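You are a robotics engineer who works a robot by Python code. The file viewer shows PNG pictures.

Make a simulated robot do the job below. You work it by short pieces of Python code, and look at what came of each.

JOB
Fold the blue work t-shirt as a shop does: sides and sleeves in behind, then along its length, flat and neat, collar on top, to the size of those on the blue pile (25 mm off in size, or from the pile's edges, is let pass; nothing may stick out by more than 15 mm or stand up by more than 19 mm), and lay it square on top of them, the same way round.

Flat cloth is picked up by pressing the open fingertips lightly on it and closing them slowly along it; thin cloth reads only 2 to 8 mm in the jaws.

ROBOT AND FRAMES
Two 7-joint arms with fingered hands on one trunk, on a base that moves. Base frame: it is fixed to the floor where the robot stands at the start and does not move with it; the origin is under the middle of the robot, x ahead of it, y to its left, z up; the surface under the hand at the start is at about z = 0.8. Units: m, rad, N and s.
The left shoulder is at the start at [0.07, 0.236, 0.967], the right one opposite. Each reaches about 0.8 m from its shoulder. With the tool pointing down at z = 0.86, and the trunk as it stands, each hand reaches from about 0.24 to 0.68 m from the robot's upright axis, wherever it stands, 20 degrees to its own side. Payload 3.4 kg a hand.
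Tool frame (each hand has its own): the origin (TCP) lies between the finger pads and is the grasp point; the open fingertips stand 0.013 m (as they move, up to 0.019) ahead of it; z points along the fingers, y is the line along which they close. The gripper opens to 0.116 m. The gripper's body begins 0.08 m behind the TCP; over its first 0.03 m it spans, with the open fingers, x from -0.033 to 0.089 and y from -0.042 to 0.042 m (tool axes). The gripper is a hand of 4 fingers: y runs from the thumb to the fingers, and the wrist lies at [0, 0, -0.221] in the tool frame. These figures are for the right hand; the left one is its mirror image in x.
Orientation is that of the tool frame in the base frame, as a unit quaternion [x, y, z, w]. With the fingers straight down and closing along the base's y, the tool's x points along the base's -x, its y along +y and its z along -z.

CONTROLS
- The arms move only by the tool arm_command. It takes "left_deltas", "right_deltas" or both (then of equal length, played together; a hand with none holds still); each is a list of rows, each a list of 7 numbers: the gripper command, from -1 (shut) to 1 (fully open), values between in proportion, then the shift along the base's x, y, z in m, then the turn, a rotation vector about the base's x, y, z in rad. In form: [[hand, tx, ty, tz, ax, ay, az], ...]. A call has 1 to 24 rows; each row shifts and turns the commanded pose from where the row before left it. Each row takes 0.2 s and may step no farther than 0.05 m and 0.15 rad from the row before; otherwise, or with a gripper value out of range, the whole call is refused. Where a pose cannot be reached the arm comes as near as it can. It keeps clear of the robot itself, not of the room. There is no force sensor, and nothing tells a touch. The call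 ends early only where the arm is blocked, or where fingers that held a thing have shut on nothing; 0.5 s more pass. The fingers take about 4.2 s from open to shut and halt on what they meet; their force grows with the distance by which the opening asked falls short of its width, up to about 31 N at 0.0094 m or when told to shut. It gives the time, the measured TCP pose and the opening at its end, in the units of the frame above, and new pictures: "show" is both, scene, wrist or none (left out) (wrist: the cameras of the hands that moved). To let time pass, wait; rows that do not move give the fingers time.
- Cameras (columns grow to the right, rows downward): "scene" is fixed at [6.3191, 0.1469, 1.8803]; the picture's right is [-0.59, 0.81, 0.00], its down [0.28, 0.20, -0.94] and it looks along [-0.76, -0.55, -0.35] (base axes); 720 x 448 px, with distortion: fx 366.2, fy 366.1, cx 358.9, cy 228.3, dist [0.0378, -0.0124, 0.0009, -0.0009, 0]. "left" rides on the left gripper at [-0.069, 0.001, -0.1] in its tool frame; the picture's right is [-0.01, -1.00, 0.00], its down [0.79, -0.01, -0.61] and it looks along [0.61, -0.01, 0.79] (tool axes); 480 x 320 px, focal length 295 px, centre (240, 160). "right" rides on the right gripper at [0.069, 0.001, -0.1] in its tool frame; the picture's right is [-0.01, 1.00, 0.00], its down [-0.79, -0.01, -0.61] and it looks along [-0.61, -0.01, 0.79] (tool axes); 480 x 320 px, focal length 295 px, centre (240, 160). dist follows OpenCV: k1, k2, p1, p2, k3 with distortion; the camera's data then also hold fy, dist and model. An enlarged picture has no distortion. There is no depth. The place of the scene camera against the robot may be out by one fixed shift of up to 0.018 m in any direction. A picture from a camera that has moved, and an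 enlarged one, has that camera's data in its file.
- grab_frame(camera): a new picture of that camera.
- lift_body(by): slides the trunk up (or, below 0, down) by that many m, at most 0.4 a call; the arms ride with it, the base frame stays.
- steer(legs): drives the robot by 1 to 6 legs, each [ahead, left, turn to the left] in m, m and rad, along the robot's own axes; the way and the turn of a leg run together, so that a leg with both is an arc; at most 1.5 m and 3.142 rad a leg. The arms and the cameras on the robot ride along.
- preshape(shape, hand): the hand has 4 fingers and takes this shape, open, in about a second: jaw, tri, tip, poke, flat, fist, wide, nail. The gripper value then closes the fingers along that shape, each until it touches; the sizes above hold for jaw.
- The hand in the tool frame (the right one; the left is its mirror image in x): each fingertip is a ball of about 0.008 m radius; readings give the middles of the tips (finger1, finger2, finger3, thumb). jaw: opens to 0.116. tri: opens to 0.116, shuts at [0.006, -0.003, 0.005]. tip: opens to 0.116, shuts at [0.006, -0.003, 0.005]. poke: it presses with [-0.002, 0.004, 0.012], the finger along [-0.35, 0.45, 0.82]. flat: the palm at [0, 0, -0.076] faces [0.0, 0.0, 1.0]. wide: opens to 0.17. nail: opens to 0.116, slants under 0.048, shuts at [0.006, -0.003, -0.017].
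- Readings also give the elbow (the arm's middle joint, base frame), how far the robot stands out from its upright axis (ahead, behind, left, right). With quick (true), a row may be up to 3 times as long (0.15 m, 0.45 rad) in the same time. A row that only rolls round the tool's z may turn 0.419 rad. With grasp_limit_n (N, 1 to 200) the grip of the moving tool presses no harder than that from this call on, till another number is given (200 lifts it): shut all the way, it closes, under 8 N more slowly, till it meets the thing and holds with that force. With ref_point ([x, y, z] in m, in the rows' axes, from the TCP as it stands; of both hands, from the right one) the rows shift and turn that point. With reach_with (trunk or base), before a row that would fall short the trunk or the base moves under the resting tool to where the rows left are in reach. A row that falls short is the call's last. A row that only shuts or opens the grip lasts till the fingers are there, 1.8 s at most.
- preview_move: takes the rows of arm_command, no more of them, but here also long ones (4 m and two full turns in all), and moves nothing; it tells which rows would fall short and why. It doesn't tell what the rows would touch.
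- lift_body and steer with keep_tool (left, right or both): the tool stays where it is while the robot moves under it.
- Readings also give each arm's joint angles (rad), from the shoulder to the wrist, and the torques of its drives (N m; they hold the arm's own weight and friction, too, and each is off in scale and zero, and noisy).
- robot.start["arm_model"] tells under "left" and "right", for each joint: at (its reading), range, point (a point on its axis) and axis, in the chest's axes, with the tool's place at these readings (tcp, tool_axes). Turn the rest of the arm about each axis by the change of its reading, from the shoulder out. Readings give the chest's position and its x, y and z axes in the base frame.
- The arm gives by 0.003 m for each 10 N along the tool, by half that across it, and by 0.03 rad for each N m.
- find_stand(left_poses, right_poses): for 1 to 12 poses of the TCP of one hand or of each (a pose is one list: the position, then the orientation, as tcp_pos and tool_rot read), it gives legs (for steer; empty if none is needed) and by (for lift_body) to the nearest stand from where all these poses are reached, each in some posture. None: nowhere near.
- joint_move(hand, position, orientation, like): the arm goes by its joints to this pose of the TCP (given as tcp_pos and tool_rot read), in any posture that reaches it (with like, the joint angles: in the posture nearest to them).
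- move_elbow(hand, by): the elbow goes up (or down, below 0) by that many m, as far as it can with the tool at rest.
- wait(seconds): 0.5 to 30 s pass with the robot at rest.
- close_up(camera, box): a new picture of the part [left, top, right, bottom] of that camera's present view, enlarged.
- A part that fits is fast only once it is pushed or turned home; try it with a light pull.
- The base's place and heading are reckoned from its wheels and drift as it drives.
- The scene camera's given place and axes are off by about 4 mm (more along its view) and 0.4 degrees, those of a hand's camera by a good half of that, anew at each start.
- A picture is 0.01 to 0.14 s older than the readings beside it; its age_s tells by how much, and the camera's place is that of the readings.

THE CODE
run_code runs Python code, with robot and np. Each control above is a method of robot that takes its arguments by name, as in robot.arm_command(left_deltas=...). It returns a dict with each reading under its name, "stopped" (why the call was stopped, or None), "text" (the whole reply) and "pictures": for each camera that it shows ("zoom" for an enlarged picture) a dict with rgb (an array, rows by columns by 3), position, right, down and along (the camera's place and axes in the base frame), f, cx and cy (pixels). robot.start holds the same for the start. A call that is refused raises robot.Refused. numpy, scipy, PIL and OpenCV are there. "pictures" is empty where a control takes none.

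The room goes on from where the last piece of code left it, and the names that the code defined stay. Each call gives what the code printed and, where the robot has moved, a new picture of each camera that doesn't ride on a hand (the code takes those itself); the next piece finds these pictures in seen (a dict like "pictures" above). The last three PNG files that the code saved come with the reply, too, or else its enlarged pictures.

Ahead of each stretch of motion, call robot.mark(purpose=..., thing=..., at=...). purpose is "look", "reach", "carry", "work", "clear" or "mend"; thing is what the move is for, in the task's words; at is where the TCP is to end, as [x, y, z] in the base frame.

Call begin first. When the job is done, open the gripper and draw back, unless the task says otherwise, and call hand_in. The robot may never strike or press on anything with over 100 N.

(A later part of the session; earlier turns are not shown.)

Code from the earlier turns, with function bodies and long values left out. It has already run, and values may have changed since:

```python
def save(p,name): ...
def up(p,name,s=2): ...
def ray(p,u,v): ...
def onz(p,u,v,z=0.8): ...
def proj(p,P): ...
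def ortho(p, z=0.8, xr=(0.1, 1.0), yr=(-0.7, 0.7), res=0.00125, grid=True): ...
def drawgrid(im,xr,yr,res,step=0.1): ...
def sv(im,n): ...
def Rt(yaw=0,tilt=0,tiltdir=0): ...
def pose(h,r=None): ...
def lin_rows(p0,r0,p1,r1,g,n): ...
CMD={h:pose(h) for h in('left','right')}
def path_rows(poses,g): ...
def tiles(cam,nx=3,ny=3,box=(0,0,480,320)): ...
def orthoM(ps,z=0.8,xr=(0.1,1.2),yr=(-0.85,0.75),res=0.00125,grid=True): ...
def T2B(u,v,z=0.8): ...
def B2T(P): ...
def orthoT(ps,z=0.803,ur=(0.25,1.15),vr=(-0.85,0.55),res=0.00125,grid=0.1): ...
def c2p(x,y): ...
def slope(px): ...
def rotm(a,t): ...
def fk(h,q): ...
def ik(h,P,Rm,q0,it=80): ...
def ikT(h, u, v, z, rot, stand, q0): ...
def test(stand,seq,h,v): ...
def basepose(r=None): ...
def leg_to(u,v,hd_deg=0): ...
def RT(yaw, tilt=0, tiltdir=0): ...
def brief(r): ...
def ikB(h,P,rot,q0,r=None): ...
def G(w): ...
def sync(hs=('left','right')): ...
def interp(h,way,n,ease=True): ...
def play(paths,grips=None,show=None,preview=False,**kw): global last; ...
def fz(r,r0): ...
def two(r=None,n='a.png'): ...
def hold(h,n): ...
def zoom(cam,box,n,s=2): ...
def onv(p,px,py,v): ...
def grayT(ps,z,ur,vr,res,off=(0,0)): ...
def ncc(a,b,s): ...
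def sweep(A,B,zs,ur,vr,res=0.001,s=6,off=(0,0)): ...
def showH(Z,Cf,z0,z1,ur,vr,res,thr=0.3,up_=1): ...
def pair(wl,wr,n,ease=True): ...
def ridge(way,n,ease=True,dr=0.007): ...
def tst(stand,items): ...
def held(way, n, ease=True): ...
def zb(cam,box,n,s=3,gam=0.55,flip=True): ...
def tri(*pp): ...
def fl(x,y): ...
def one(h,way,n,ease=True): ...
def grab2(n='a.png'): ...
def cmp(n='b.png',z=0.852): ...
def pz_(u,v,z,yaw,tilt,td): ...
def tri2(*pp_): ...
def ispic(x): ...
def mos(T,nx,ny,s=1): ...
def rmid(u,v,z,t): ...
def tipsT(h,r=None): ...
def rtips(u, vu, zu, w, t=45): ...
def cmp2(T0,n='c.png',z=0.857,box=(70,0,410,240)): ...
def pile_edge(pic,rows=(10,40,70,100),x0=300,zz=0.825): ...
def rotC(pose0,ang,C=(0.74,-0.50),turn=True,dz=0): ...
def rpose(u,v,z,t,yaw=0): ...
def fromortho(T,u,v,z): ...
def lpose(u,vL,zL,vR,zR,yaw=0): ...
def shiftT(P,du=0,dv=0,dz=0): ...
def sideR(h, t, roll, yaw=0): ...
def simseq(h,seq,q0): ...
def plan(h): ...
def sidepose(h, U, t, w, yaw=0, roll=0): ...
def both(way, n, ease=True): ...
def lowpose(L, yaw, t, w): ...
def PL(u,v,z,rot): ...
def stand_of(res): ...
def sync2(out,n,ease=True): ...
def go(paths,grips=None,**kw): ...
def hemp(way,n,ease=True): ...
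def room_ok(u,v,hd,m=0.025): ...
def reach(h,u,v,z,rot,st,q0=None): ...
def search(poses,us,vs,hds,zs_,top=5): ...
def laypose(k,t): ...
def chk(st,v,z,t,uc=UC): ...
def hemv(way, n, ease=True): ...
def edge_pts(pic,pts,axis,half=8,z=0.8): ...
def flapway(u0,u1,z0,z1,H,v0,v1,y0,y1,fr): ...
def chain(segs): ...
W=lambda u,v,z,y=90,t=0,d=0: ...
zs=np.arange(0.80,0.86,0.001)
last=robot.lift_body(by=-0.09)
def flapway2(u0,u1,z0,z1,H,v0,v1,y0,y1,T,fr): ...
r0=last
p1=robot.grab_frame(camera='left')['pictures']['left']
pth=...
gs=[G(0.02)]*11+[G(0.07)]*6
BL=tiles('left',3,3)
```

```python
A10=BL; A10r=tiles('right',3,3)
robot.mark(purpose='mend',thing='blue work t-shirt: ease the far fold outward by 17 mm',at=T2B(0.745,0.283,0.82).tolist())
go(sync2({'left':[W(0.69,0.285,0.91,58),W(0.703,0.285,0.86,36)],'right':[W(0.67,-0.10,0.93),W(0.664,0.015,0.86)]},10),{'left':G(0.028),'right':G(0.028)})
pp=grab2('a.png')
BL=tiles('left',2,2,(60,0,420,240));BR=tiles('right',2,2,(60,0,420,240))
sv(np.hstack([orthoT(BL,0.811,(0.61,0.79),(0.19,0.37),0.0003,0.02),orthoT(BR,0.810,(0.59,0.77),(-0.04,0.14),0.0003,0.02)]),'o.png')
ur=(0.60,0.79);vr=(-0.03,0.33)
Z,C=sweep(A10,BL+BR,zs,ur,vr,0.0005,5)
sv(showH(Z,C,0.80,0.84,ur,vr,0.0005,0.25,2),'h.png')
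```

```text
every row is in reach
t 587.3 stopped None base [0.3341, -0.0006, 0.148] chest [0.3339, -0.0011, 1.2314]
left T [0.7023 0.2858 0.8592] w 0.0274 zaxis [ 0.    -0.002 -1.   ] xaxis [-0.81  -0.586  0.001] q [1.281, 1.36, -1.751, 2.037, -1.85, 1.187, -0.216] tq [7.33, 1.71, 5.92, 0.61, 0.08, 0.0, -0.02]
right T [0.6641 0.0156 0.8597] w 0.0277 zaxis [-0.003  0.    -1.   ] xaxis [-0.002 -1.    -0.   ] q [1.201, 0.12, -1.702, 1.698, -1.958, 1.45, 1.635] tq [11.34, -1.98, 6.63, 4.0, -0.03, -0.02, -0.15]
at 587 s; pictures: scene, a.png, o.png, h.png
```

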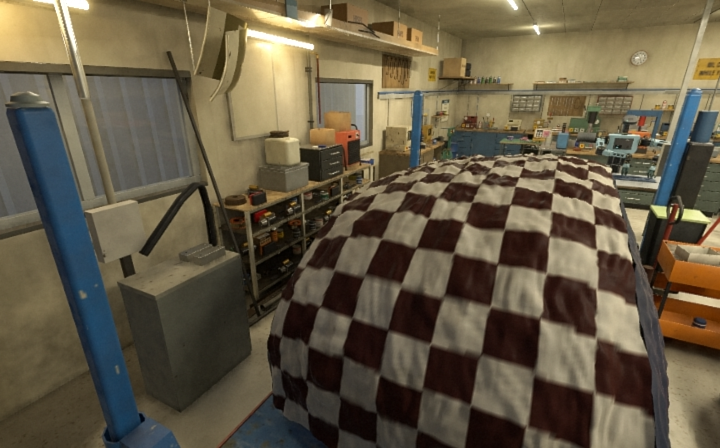

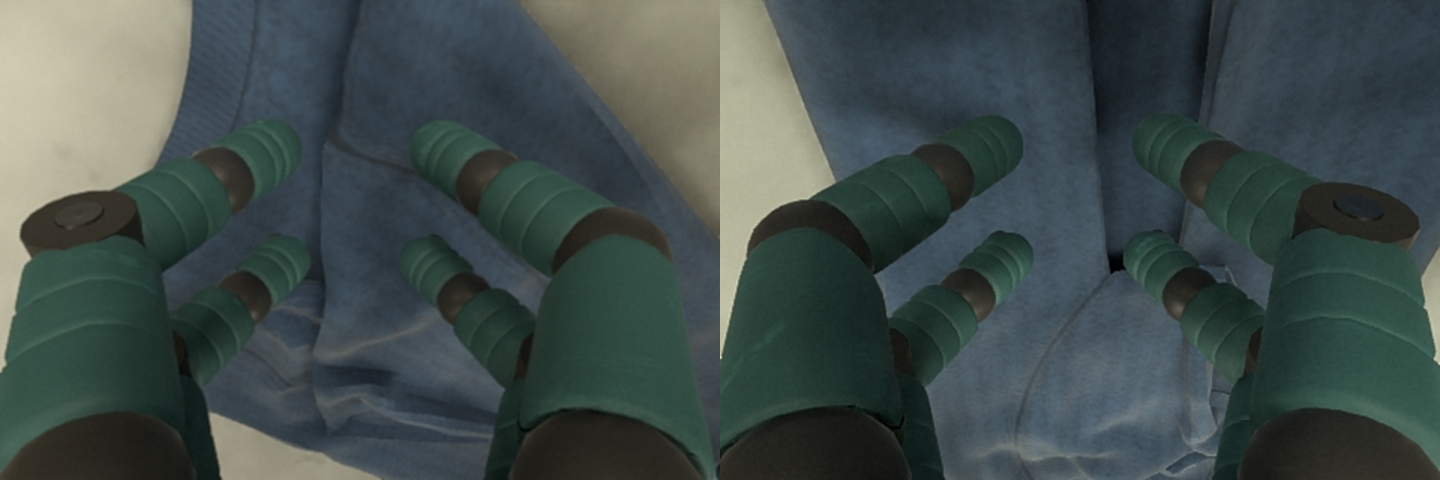

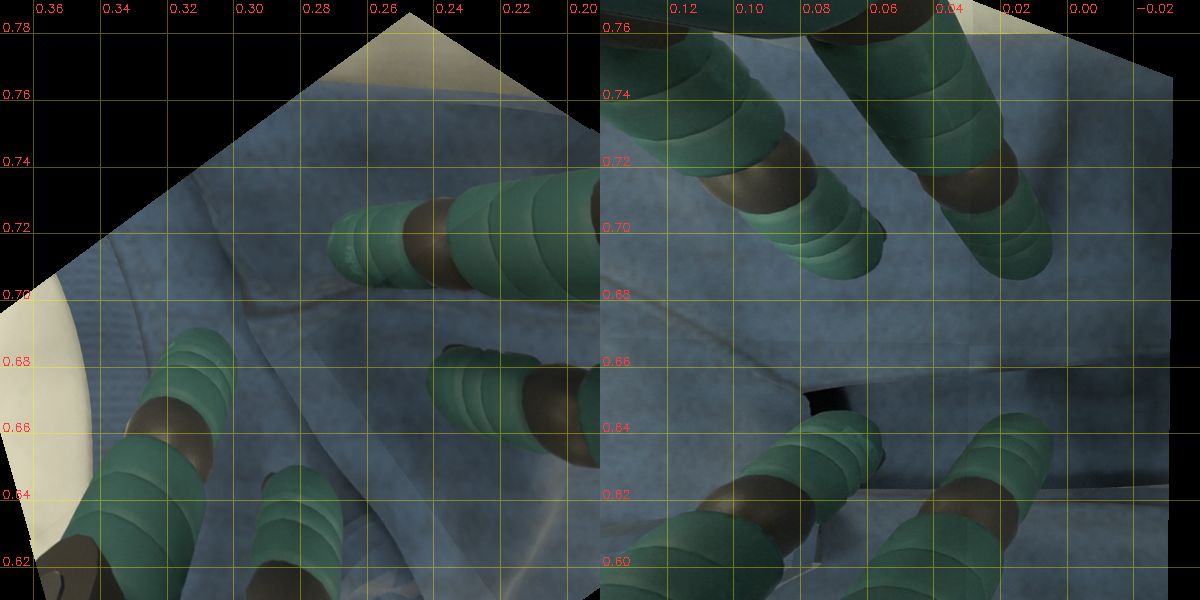

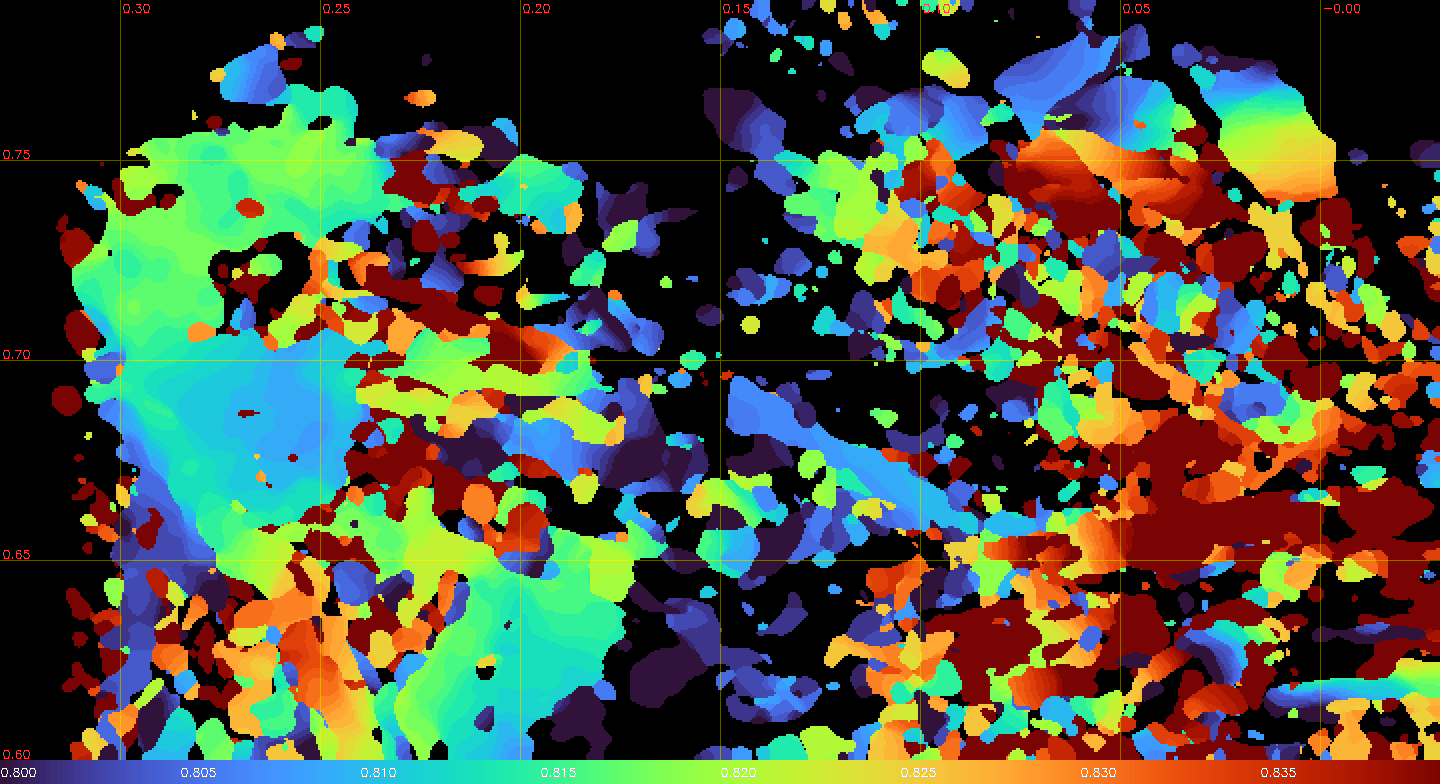

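```python
pp=grab2('a.png')
brief(last)
print(tipsT('left'));print(tipsT('right'))
im=orthoT([pp['left'],pp['right']],z=0.81,ur=(0.45,0.9),vr=(-0.2,0.45),res=0.0007,grid=0.05); sv(im,'b.png')
zoom('scene',[600,160,680,200],'c.png')
```

```text
t 587.3 stopped None base [0.3341, -0.0006, 0.148] chest [0.3339, -0.0011, 1.2314]
left T [0.7023 0.2858 0.8592] w 0.0274 zaxis [ 0.    -0.002 -1.   ] xaxis [-0.81  -0.586  0.001] q [1.281, 1.36, -1.751, 2.037, -1.85, 1.187, -0.216] tq [7.33, 1.71, 5.92, 0.61, 0.08, 0.0, -0.02]
right T [0.6641 0.0156 0.8597] w 0.0277 zaxis [-0.003  0.    -1.   ] xaxis [-0.002 -1.    -0.   ] q [1.201, 0.12, -1.702, 1.698, -1.958, 1.45, 1.635] tq [11.34, -1.98, 6.63, 4.0, -0.03, -0.02, -0.15]
[[0.7051 0.3146 0.8542]
 [0.6739 0.292  0.8539]
 [0.6993 0.2578 0.8538]
 [0.731  0.2795 0.8544]]
[[ 0.6422 -0.0035  0.8557]
 [ 0.6423  0.0352  0.8556]
 [ 0.6854  0.0342  0.8544]
 [ 0.6859 -0.0019  0.8552]]
at 587 s; pictures: a.png, b.png, c.png
```

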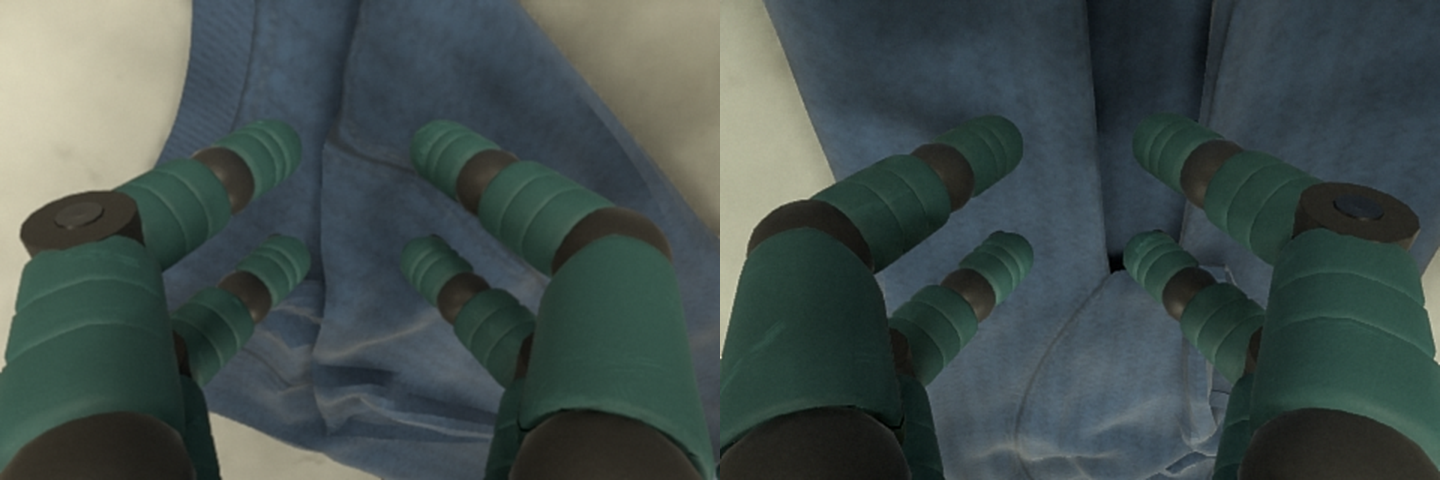

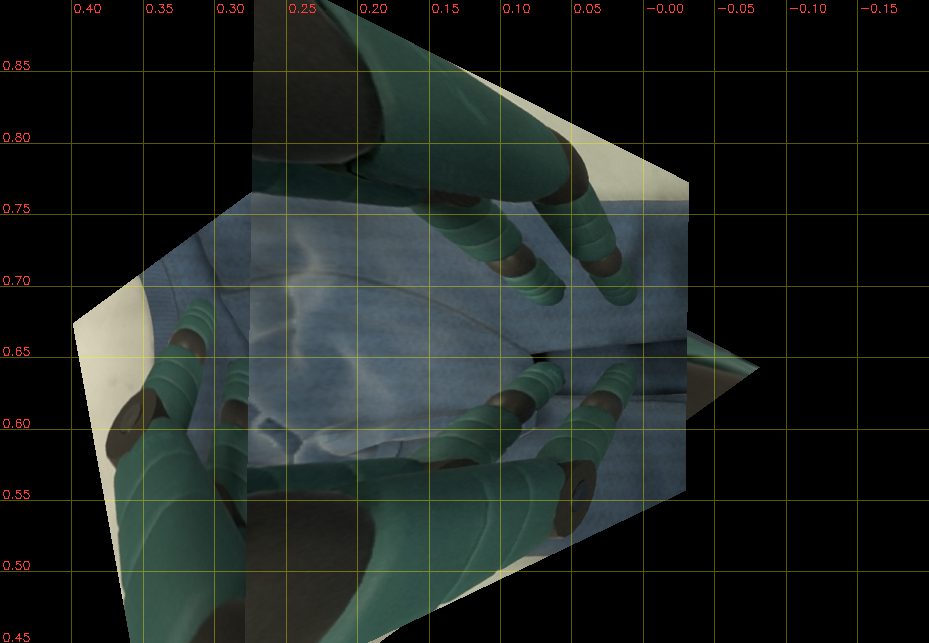

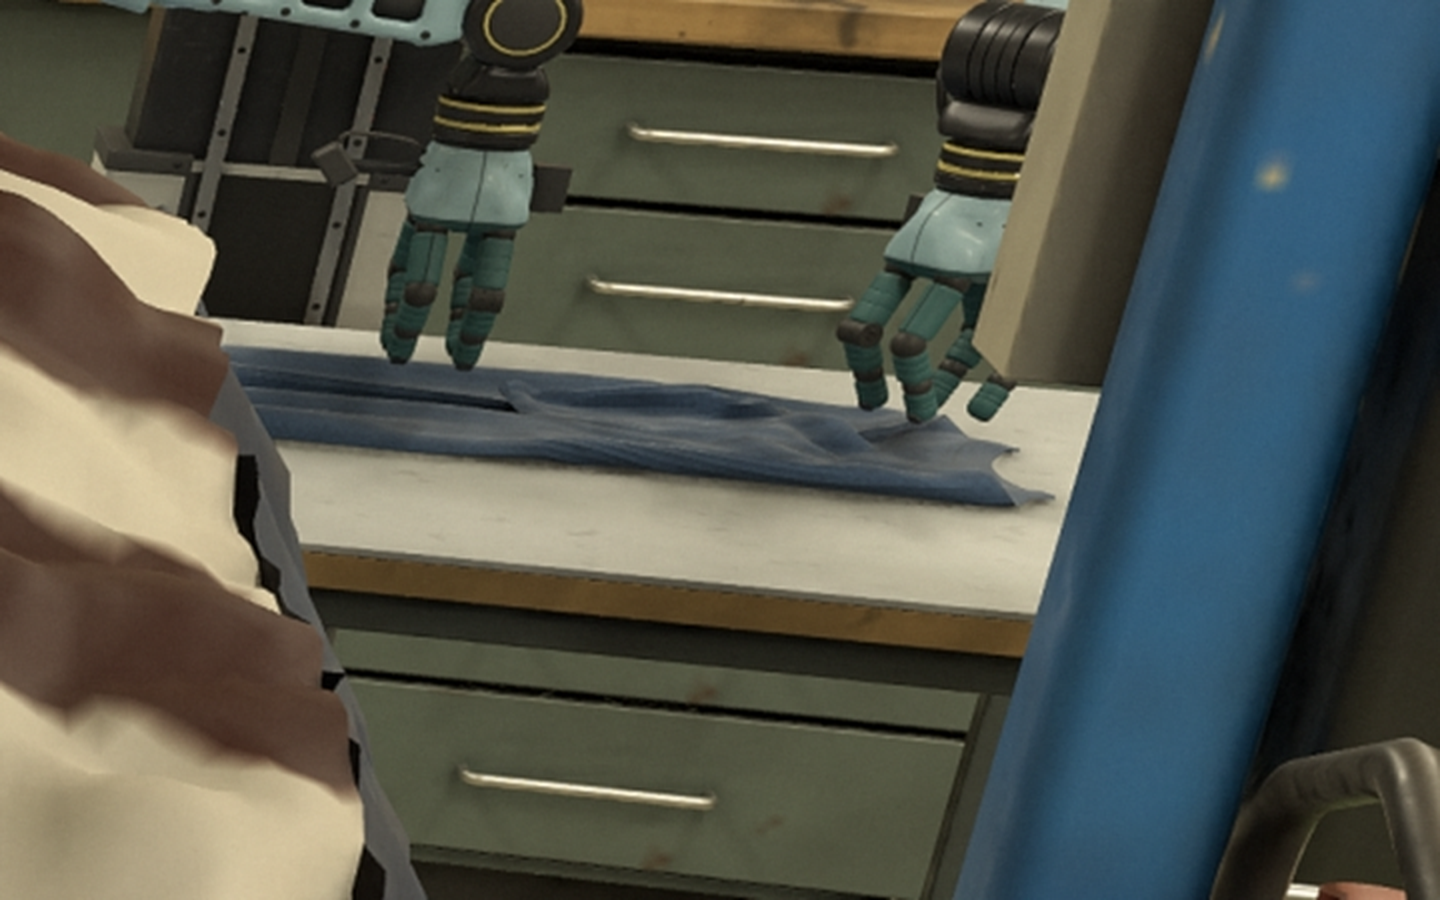

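```python
robot.mark(purpose='mend',thing='blue work t-shirt (far side fold)',at=list(T2B(0.664,0.016,0.819)))
r0=last
p=sync2({'left':[W(0.702,0.2855,0.8195,36)],'right':[W(0.666,0.016,0.819,90)]},5)
go(p)
print(fz(last,r0)); print(tipsT('left'));print(tipsT('right'))
pp=grab2('a.png')
```

```text
every row is in reach
t 588.9 stopped None base [0.3341, -0.0006, 0.148] chest [0.3338, -0.0012, 1.2314]
left T [0.7014 0.2859 0.8191] w 0.0274 zaxis [ 0.    -0.002 -1.   ] xaxis [-0.81  -0.586  0.001] q [1.203, 1.297, -1.782, 1.955, -1.906, 1.091, -0.202] tq [6.2, 2.2, 5.07, 0.22, 0.09, -0.07, -0.05]
right T [0.6666 0.0159 0.8188] w 0.0277 zaxis [-0.003  0.    -1.   ] xaxis [-0.002 -1.    -0.   ] q [1.141, 0.099, -1.756, 1.604, -2.014, 1.375, 1.6] tq [10.92, -3.27, 6.22, 4.42, -0.05, -0.02, -0.1]
{'left': 3.4, 'right': 0.1}
[[0.7042 0.3146 0.8141]
 [0.673  0.2921 0.8138]
 [0.6984 0.2578 0.8137]
 [0.7301 0.2795 0.8143]]
[[ 0.6446 -0.0033  0.8148]
 [ 0.6447  0.0354  0.8147]
 [ 0.6878  0.0344  0.8135]
 [ 0.6883 -0.0017  0.8143]]
at 589 s; pictures: scene, a.png
```

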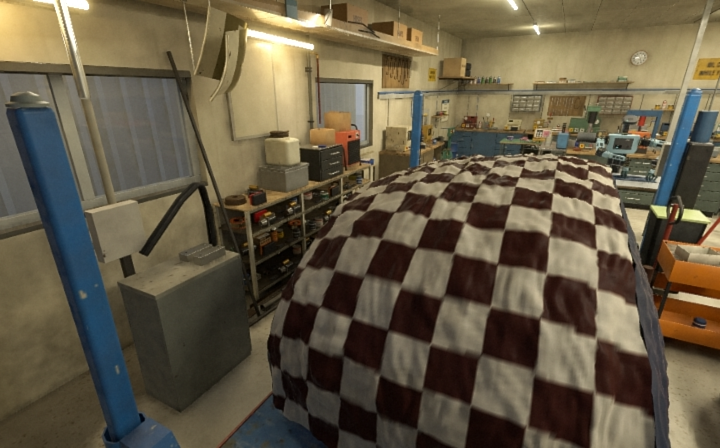

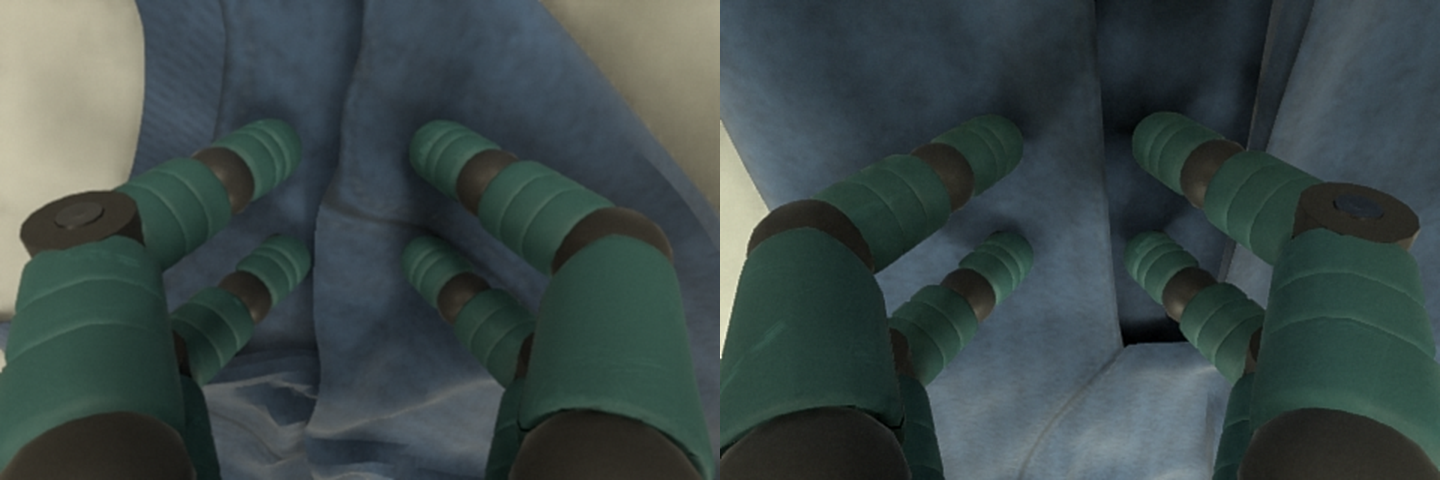

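```python
n=9
s=np.r_[0,np.clip((np.arange(1,n+1)-1)/6,0,1)]
pl=[(T2B(0.702+0.59*0.012*x,0.2855-0.81*0.012*x,0.8195-0.0015*min(1,i/2)),RT(36)) for i,x in enumerate(s)]
pr=[(T2B(0.666+0.012*x,0.016,0.819-0.0013*min(1,i/2)),RT(90)) for i,x in enumerate(s)]
pl[0]=CMD['left'];pr[0]=CMD['right']
g=[G(max(0,0.028*(1-(i+1)/5))) for i in range(n)]
print(g)
go({'left':pl,'right':pr},{'left':g,'right':g})
print(fz(last,r0)); print(tipsT('left'));print(tipsT('right'))
pp=grab2('a.png')
```

```text
[-0.6137931034482758, -0.710344827586207, -0.8068965517241379, -0.903448275862069, -1.0, -1.0, -1.0, -1.0, -1.0]
every row is in reach
t 592.0 stopped None base [0.3341, -0.0006, 0.148] chest [0.3339, -0.0011, 1.2314]
left T [0.7085 0.2756 0.8176] w 0.0144 zaxis [ 0.    -0.002 -1.   ] xaxis [-0.81  -0.586  0.001] q [1.201, 1.255, -1.775, 1.937, -1.908, 1.1, -0.18] tq [7.66, 2.22, 5.64, 0.59, 0.12, 0.02, -0.05]
right T [0.6786 0.016  0.8171] w 0.014 zaxis [-0.003  0.    -1.   ] xaxis [-0.002 -1.    -0.   ] q [1.143, 0.093, -1.749, 1.56, -2.004, 1.365, 1.562] tq [11.91, -2.56, 6.44, 4.34, -0.05, 0.1, -0.1]
{'left': -0.2, 'right': -1.1}
[[0.7201 0.2916 0.8173]
 [0.6882 0.2715 0.8158]
 [0.6972 0.2587 0.8167]
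 [0.7284 0.2791 0.8154]]
[[ 0.6721 -0.0039  0.8171]
 [ 0.6725  0.0348  0.816 ]
 [ 0.6854  0.0346  0.8152]
 [ 0.6879 -0.0019  0.8158]]
at 592 s; pictures: scene, a.png
```

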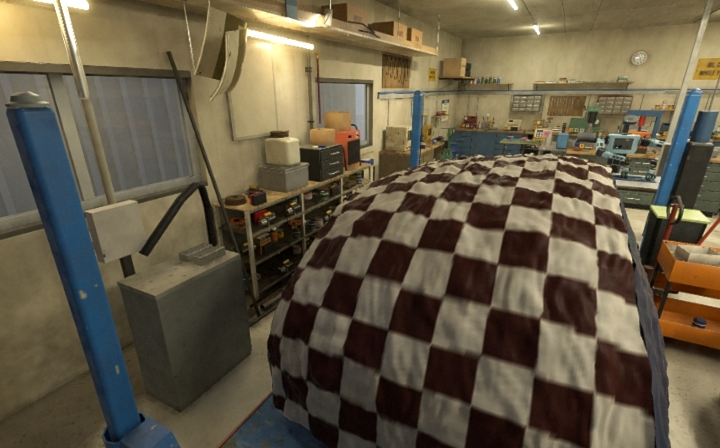

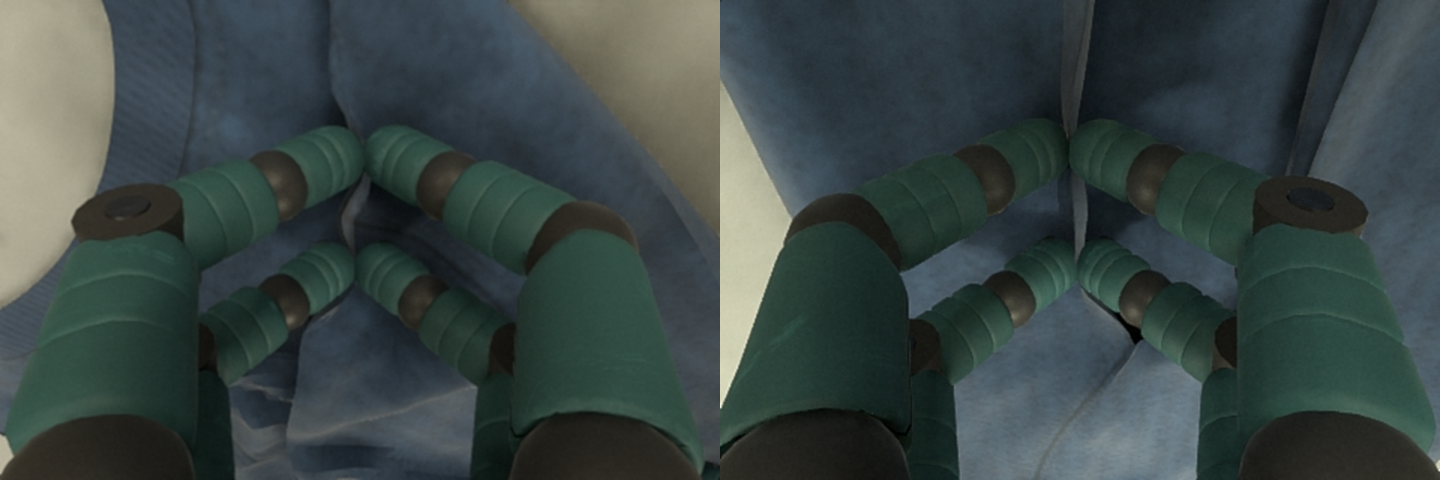

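```python
L=CMD['left'];Rr=CMD['right']
p=sync2({'left':[shiftT(L,0.003,0,0.018),shiftT(L,0.010,0,0.027),shiftT(L,0.019,0,0.022)],
         'right':[shiftT(Rr,0.004,0,0.022),shiftT(Rr,0.015,0,0.034),shiftT(Rr,0.028,0,0.028)]},8)
go(p)
pp=grab2('a.png')
zoom('scene',[600,160,680,200],'c.png')
```

```text
every row is in reach
t 594.9 stopped None base [0.3341, -0.0006, 0.148] chest [0.3342, -0.001, 1.2314]
left T [0.7278 0.2752 0.8399] w 0.0144 zaxis [ 0.    -0.002 -1.   ] xaxis [-0.81  -0.586  0.001] q [1.239, 1.239, -1.731, 1.913, -1.85, 1.164, -0.213] tq [7.31, 2.37, 5.98, 0.72, -0.03, -0.08, 0.04]
right T [0.7068 0.0166 0.8455] w 0.014 zaxis [-0.003  0.    -1.   ] xaxis [-0.002 -1.    -0.   ] q [1.197, 0.093, -1.691, 1.522, -1.939, 1.407, 1.492] tq [11.85, -2.01, 6.42, 4.49, -0.1, 0.0, -0.06]
at 595 s; pictures: scene, a.png, c.png
```

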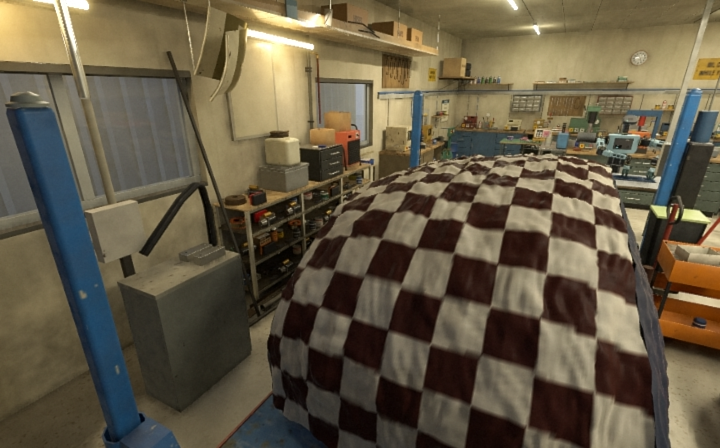

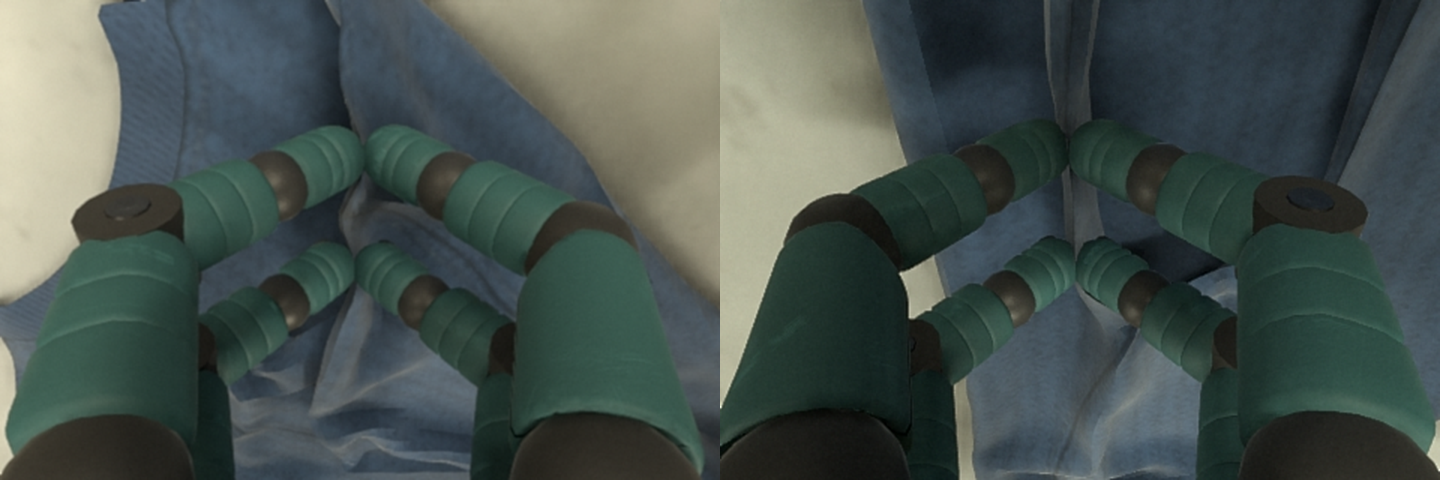

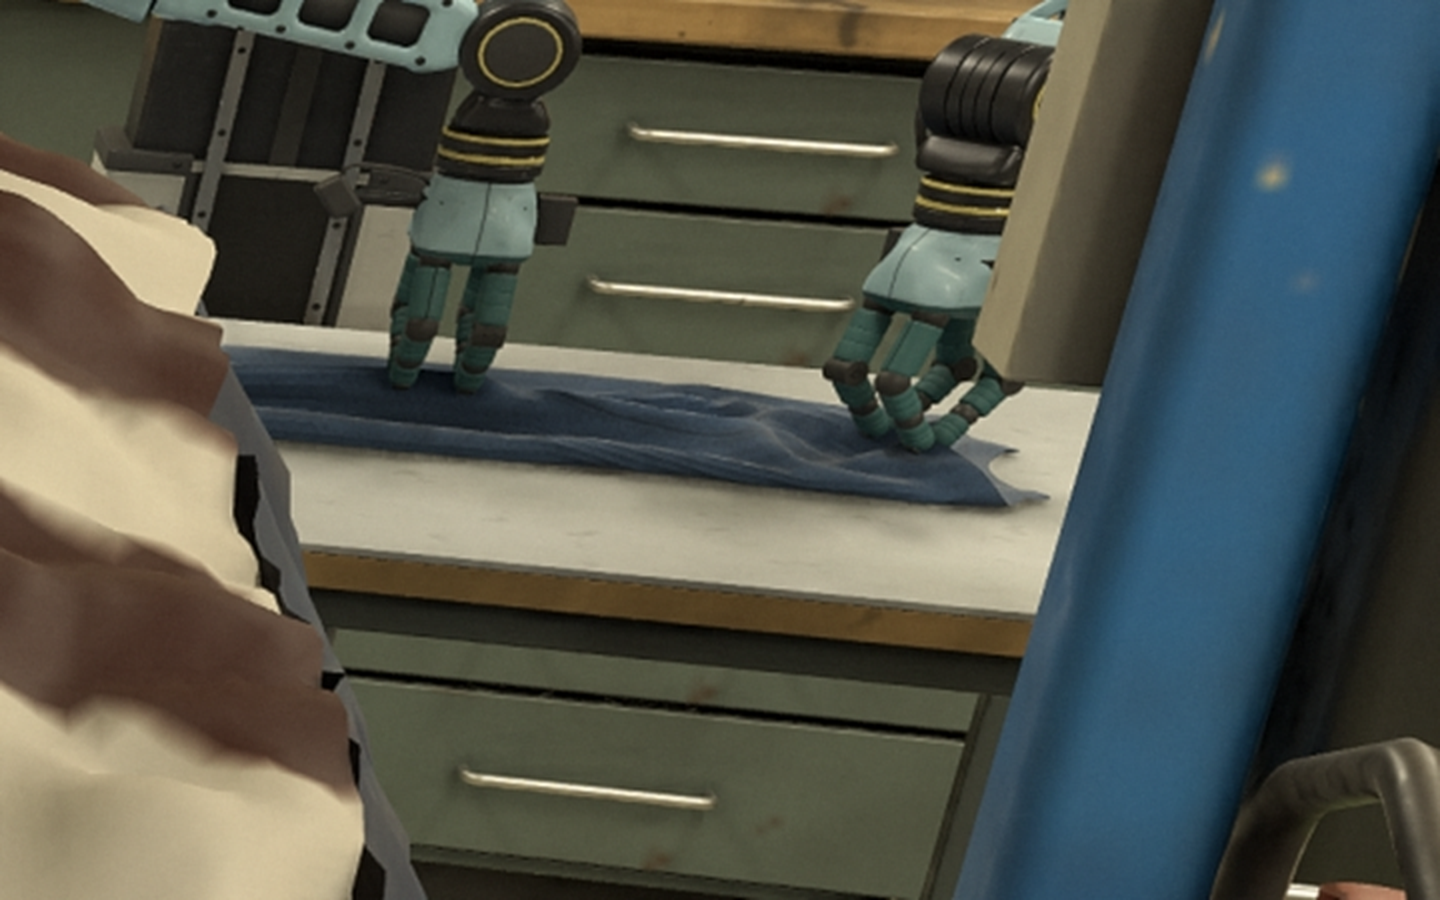

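```python
im=orthoT([pp['right']],z=0.806,ur=(0.55,0.85),vr=(-0.1,0.3),res=0.0005,grid=0.025)
im2=orthoT([pp['left']],z=0.806,ur=(0.55,0.85),vr=(0.0,0.4),res=0.0005,grid=0.025)
sv(np.hstack([im2,im]),'b.png')
```

```text
at 595 s; pictures: b.png
```

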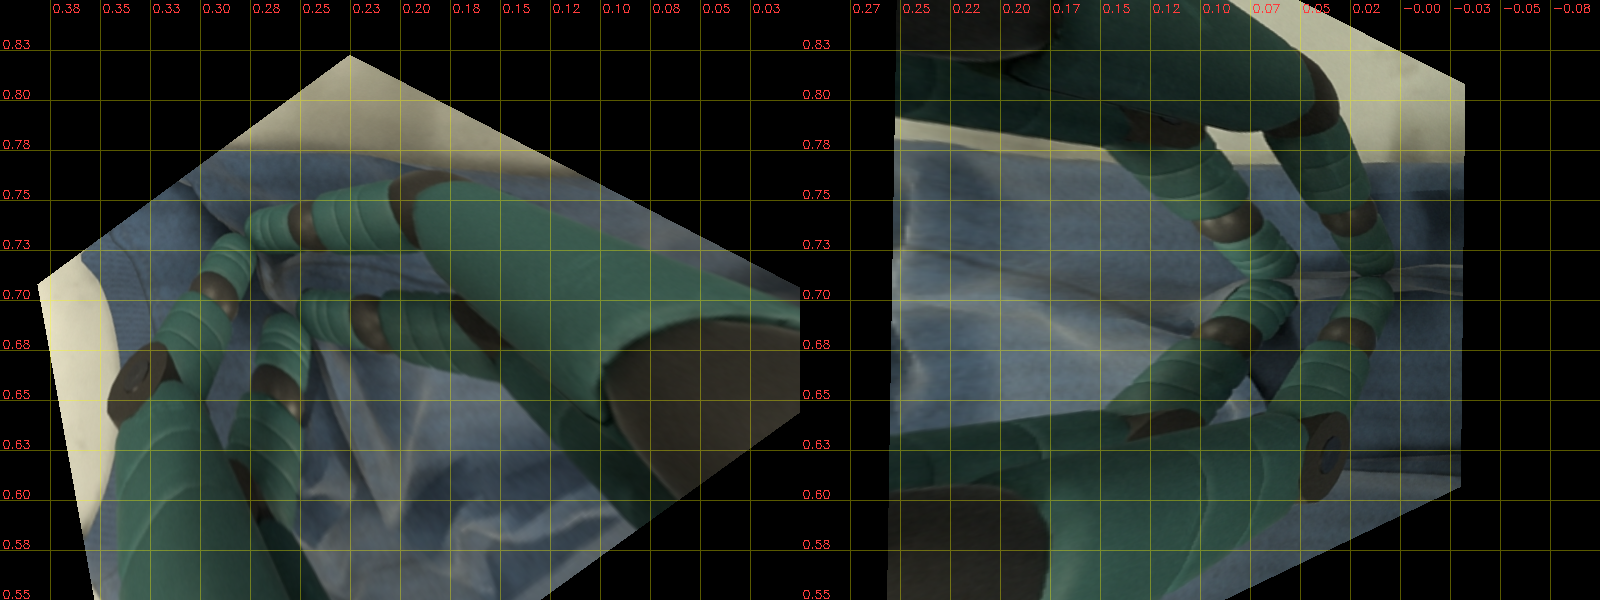

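```python
p=sync2({'left':[shiftT(L,0.022,0,0.004)],
         'right':[shiftT(Rr,0.036,0,0.018),shiftT(Rr,0.038,0,0.004)]},5)
go(p)
pp=grab2('a.png')
im=orthoT([pp['right']],z=0.806,ur=(0.55,0.85),vr=(-0.1,0.3),res=0.0005,grid=0.025)
im2=orthoT([pp['left']],z=0.806,ur=(0.55,0.85),vr=(0.0,0.4),res=0.0005,grid=0.025)
sv(np.hstack([im2,im]),'b.png')
zoom('scene',[600,160,680,200],'c.png')
```

```text
Traceback (most recent call last):
  File "code231", line 2, in <module>
    p=sync2({'left':[shiftT(L,0.022,0,0.004)],
  File "code185", line 2, in sync2
    d=np.max([[max(np.linalg.norm(b[0]-a[0]),(b[1]*a[1].inv()).magnitude()/3,1e-6) for a,b in zip([CMD[h]]+out[h][:-1],out[h])] for h in out],0)
ValueError: setting an array element with a sequence. The requested array has an inhomogeneous shape after 1 dimensions. The detected shape was (2,) + inhomogeneous part.
at 595 s; pictures: none, as the robot has not moved
```

```python
p=sync2({'left':[shiftT(L,0.021,0,0.014),shiftT(L,0.022,0,0.004)],
         'right':[shiftT(Rr,0.036,0,0.018),shiftT(Rr,0.038,0,0.004)]},5)
go(p)
pp=grab2('a.png')
im=orthoT([pp['right']],z=0.806,ur=(0.55,0.85),vr=(-0.1,0.3),res=0.0005,grid=0.025)
im2=orthoT([pp['left']],z=0.806,ur=(0.55,0.85),vr=(0.0,0.4),res=0.0005,grid=0.025)
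sv(np.hstack([im2,im]),'b.png')
zoom('scene',[600,160,680,200],'c.png')
```

```text
every row is in reach
t 596.4 stopped None base [0.3341, -0.0006, 0.148] chest [0.3339, -0.0012, 1.2314]
left T [0.7308 0.2755 0.8216] w 0.0144 zaxis [ 0.    -0.002 -1.   ] xaxis [-0.81  -0.586  0.001] q [1.206, 1.204, -1.742, 1.861, -1.866, 1.124, -0.218] tq [7.6, 2.94, 5.6, 0.47, -0.04, -0.1, -0.05]
right T [0.7168 0.0162 0.8217] w 0.014 zaxis [-0.003  0.    -1.   ] xaxis [ 0. -1. -0.] q [1.162, 0.072, -1.712, 1.431, -1.957, 1.358, 1.44] tq [11.66, -2.78, 6.08, 3.94, -0.11, -0.07, -0.08]
at 596 s; pictures: scene, a.png, b.png, c.png
```

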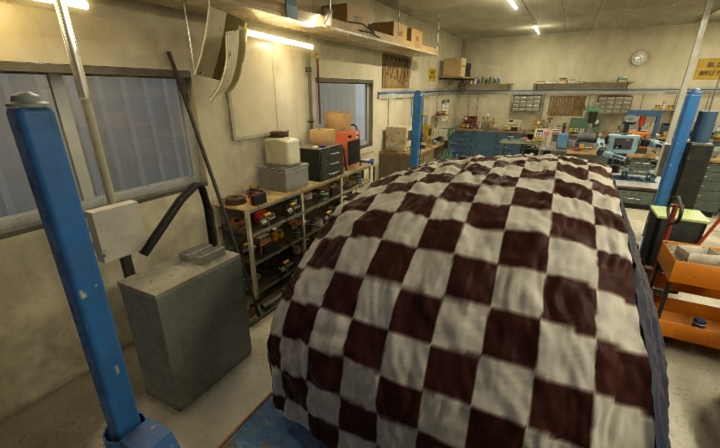

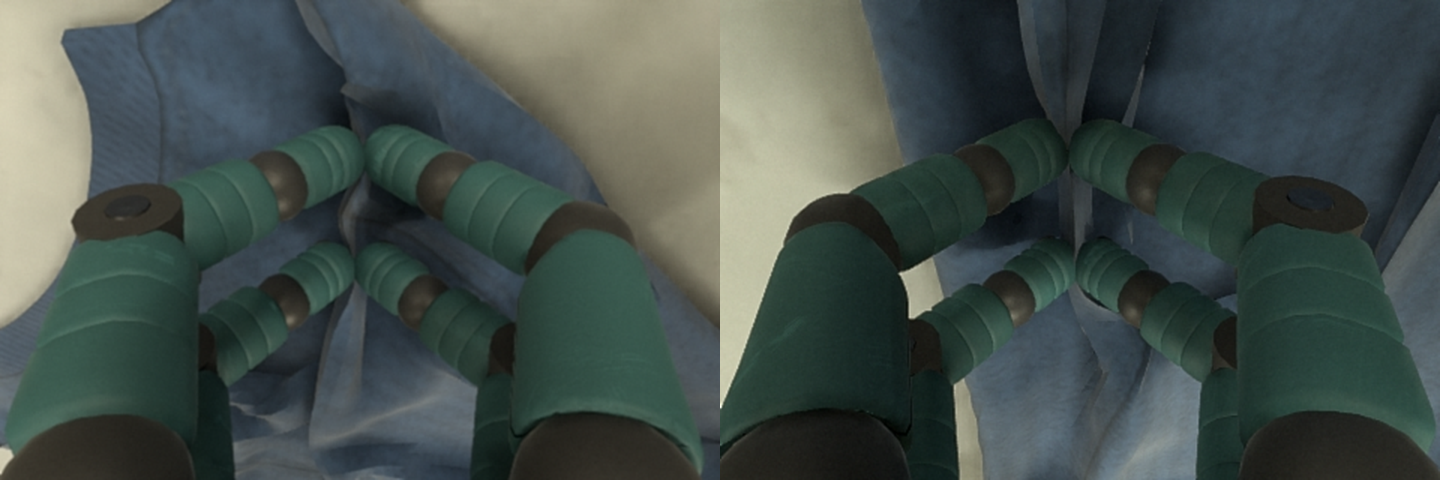

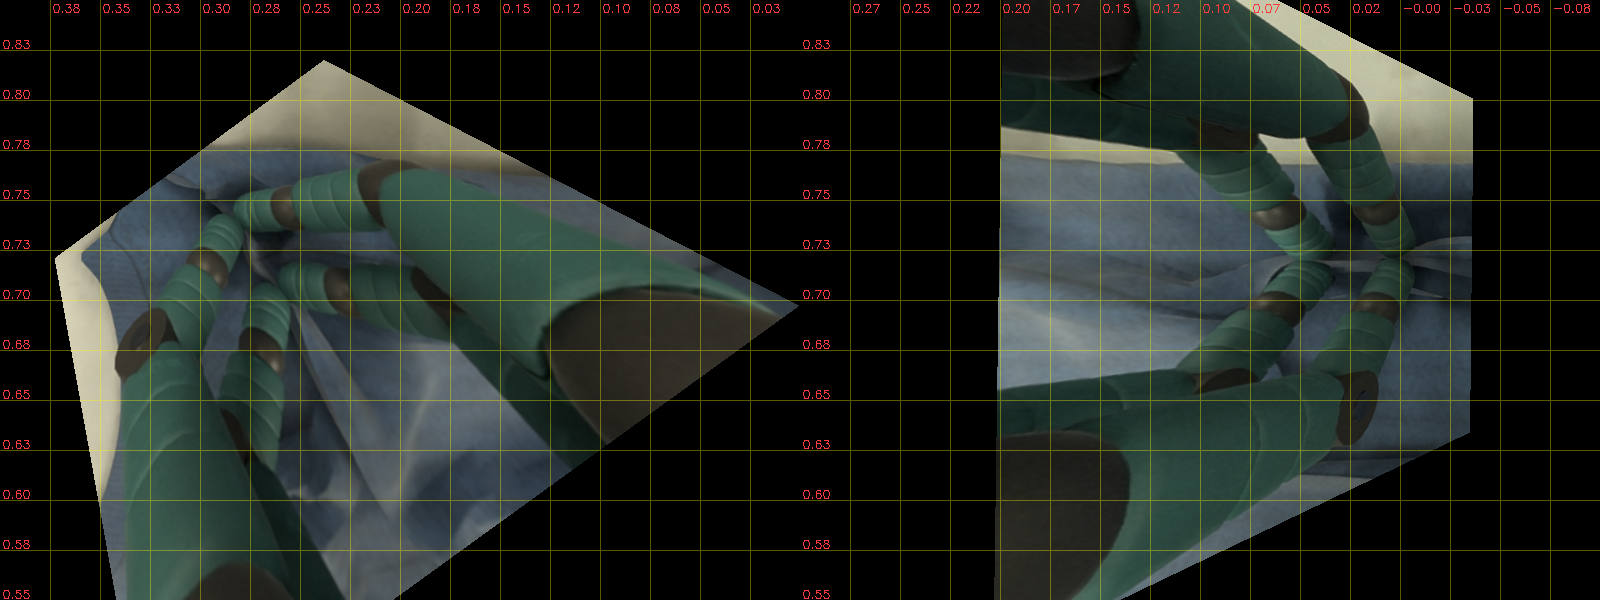

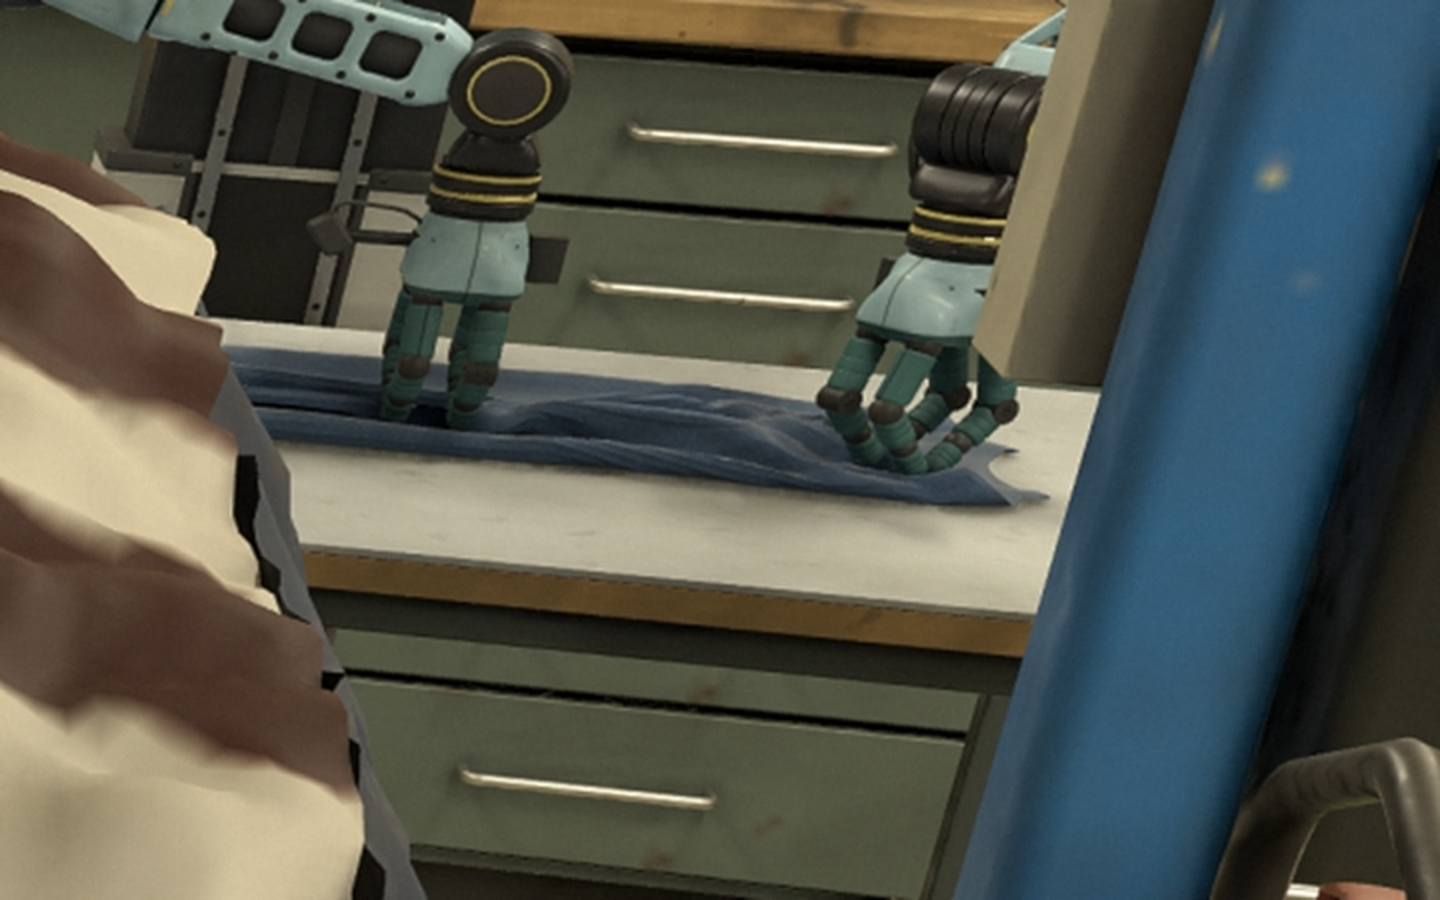

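```python
L1=CMD['left'];R1=CMD['right']
p=chain([({'left':[shiftT(L1,-0.002,0,0.002)],'right':[shiftT(R1,-0.015,0,0.003)]},3,True),
         ({'left':[shiftT(L1,-0.002-0.59*0.004,0.81*0.004,0.002)],'right':[shiftT(R1,-0.019,0,0.002)]},3,False),
         ({'left':[shiftT(L1,-0.002-0.59*0.035,0.81*0.035,0.004)],'right':[shiftT(R1,-0.015-0.038,0,0.003)]},4,False),
         ({'left':[shiftT(L1,-0.03,0.03,0.07)],'right':[shiftT(R1,-0.06,-0.02,0.07)]},4,True)])
g=[-1,-1]+[G(0.018)]*12
go(p,{'left':g,'right':g})
pp=grab2('a.png')
zoom('scene',[600,160,680,200],'c.png')
```

```text
every row is in reach
t 599.8 stopped None base [0.3341, -0.0006, 0.148] chest [0.3338, -0.0011, 1.2314]
left T [0.701  0.3058 0.8912] w 0.0184 zaxis [ 0.    -0.002 -1.   ] xaxis [-0.81  -0.586  0.001] q [1.278, 1.445, -1.649, 2.068, -1.787, 1.262, -0.297] tq [6.89, 1.6, 6.03, -0.24, 0.17, 0.06, 0.02]
right T [ 0.6568 -0.004   0.8909] w 0.0162 zaxis [-0.003  0.    -1.   ] xaxis [-0.002 -1.    -0.   ] q [1.241, 0.202, -1.656, 1.838, -1.923, 1.511, 1.672] tq [11.9, -2.45, 6.99, 3.98, 0.14, 0.18, -0.14]
at 600 s; pictures: scene, a.png, c.png
```

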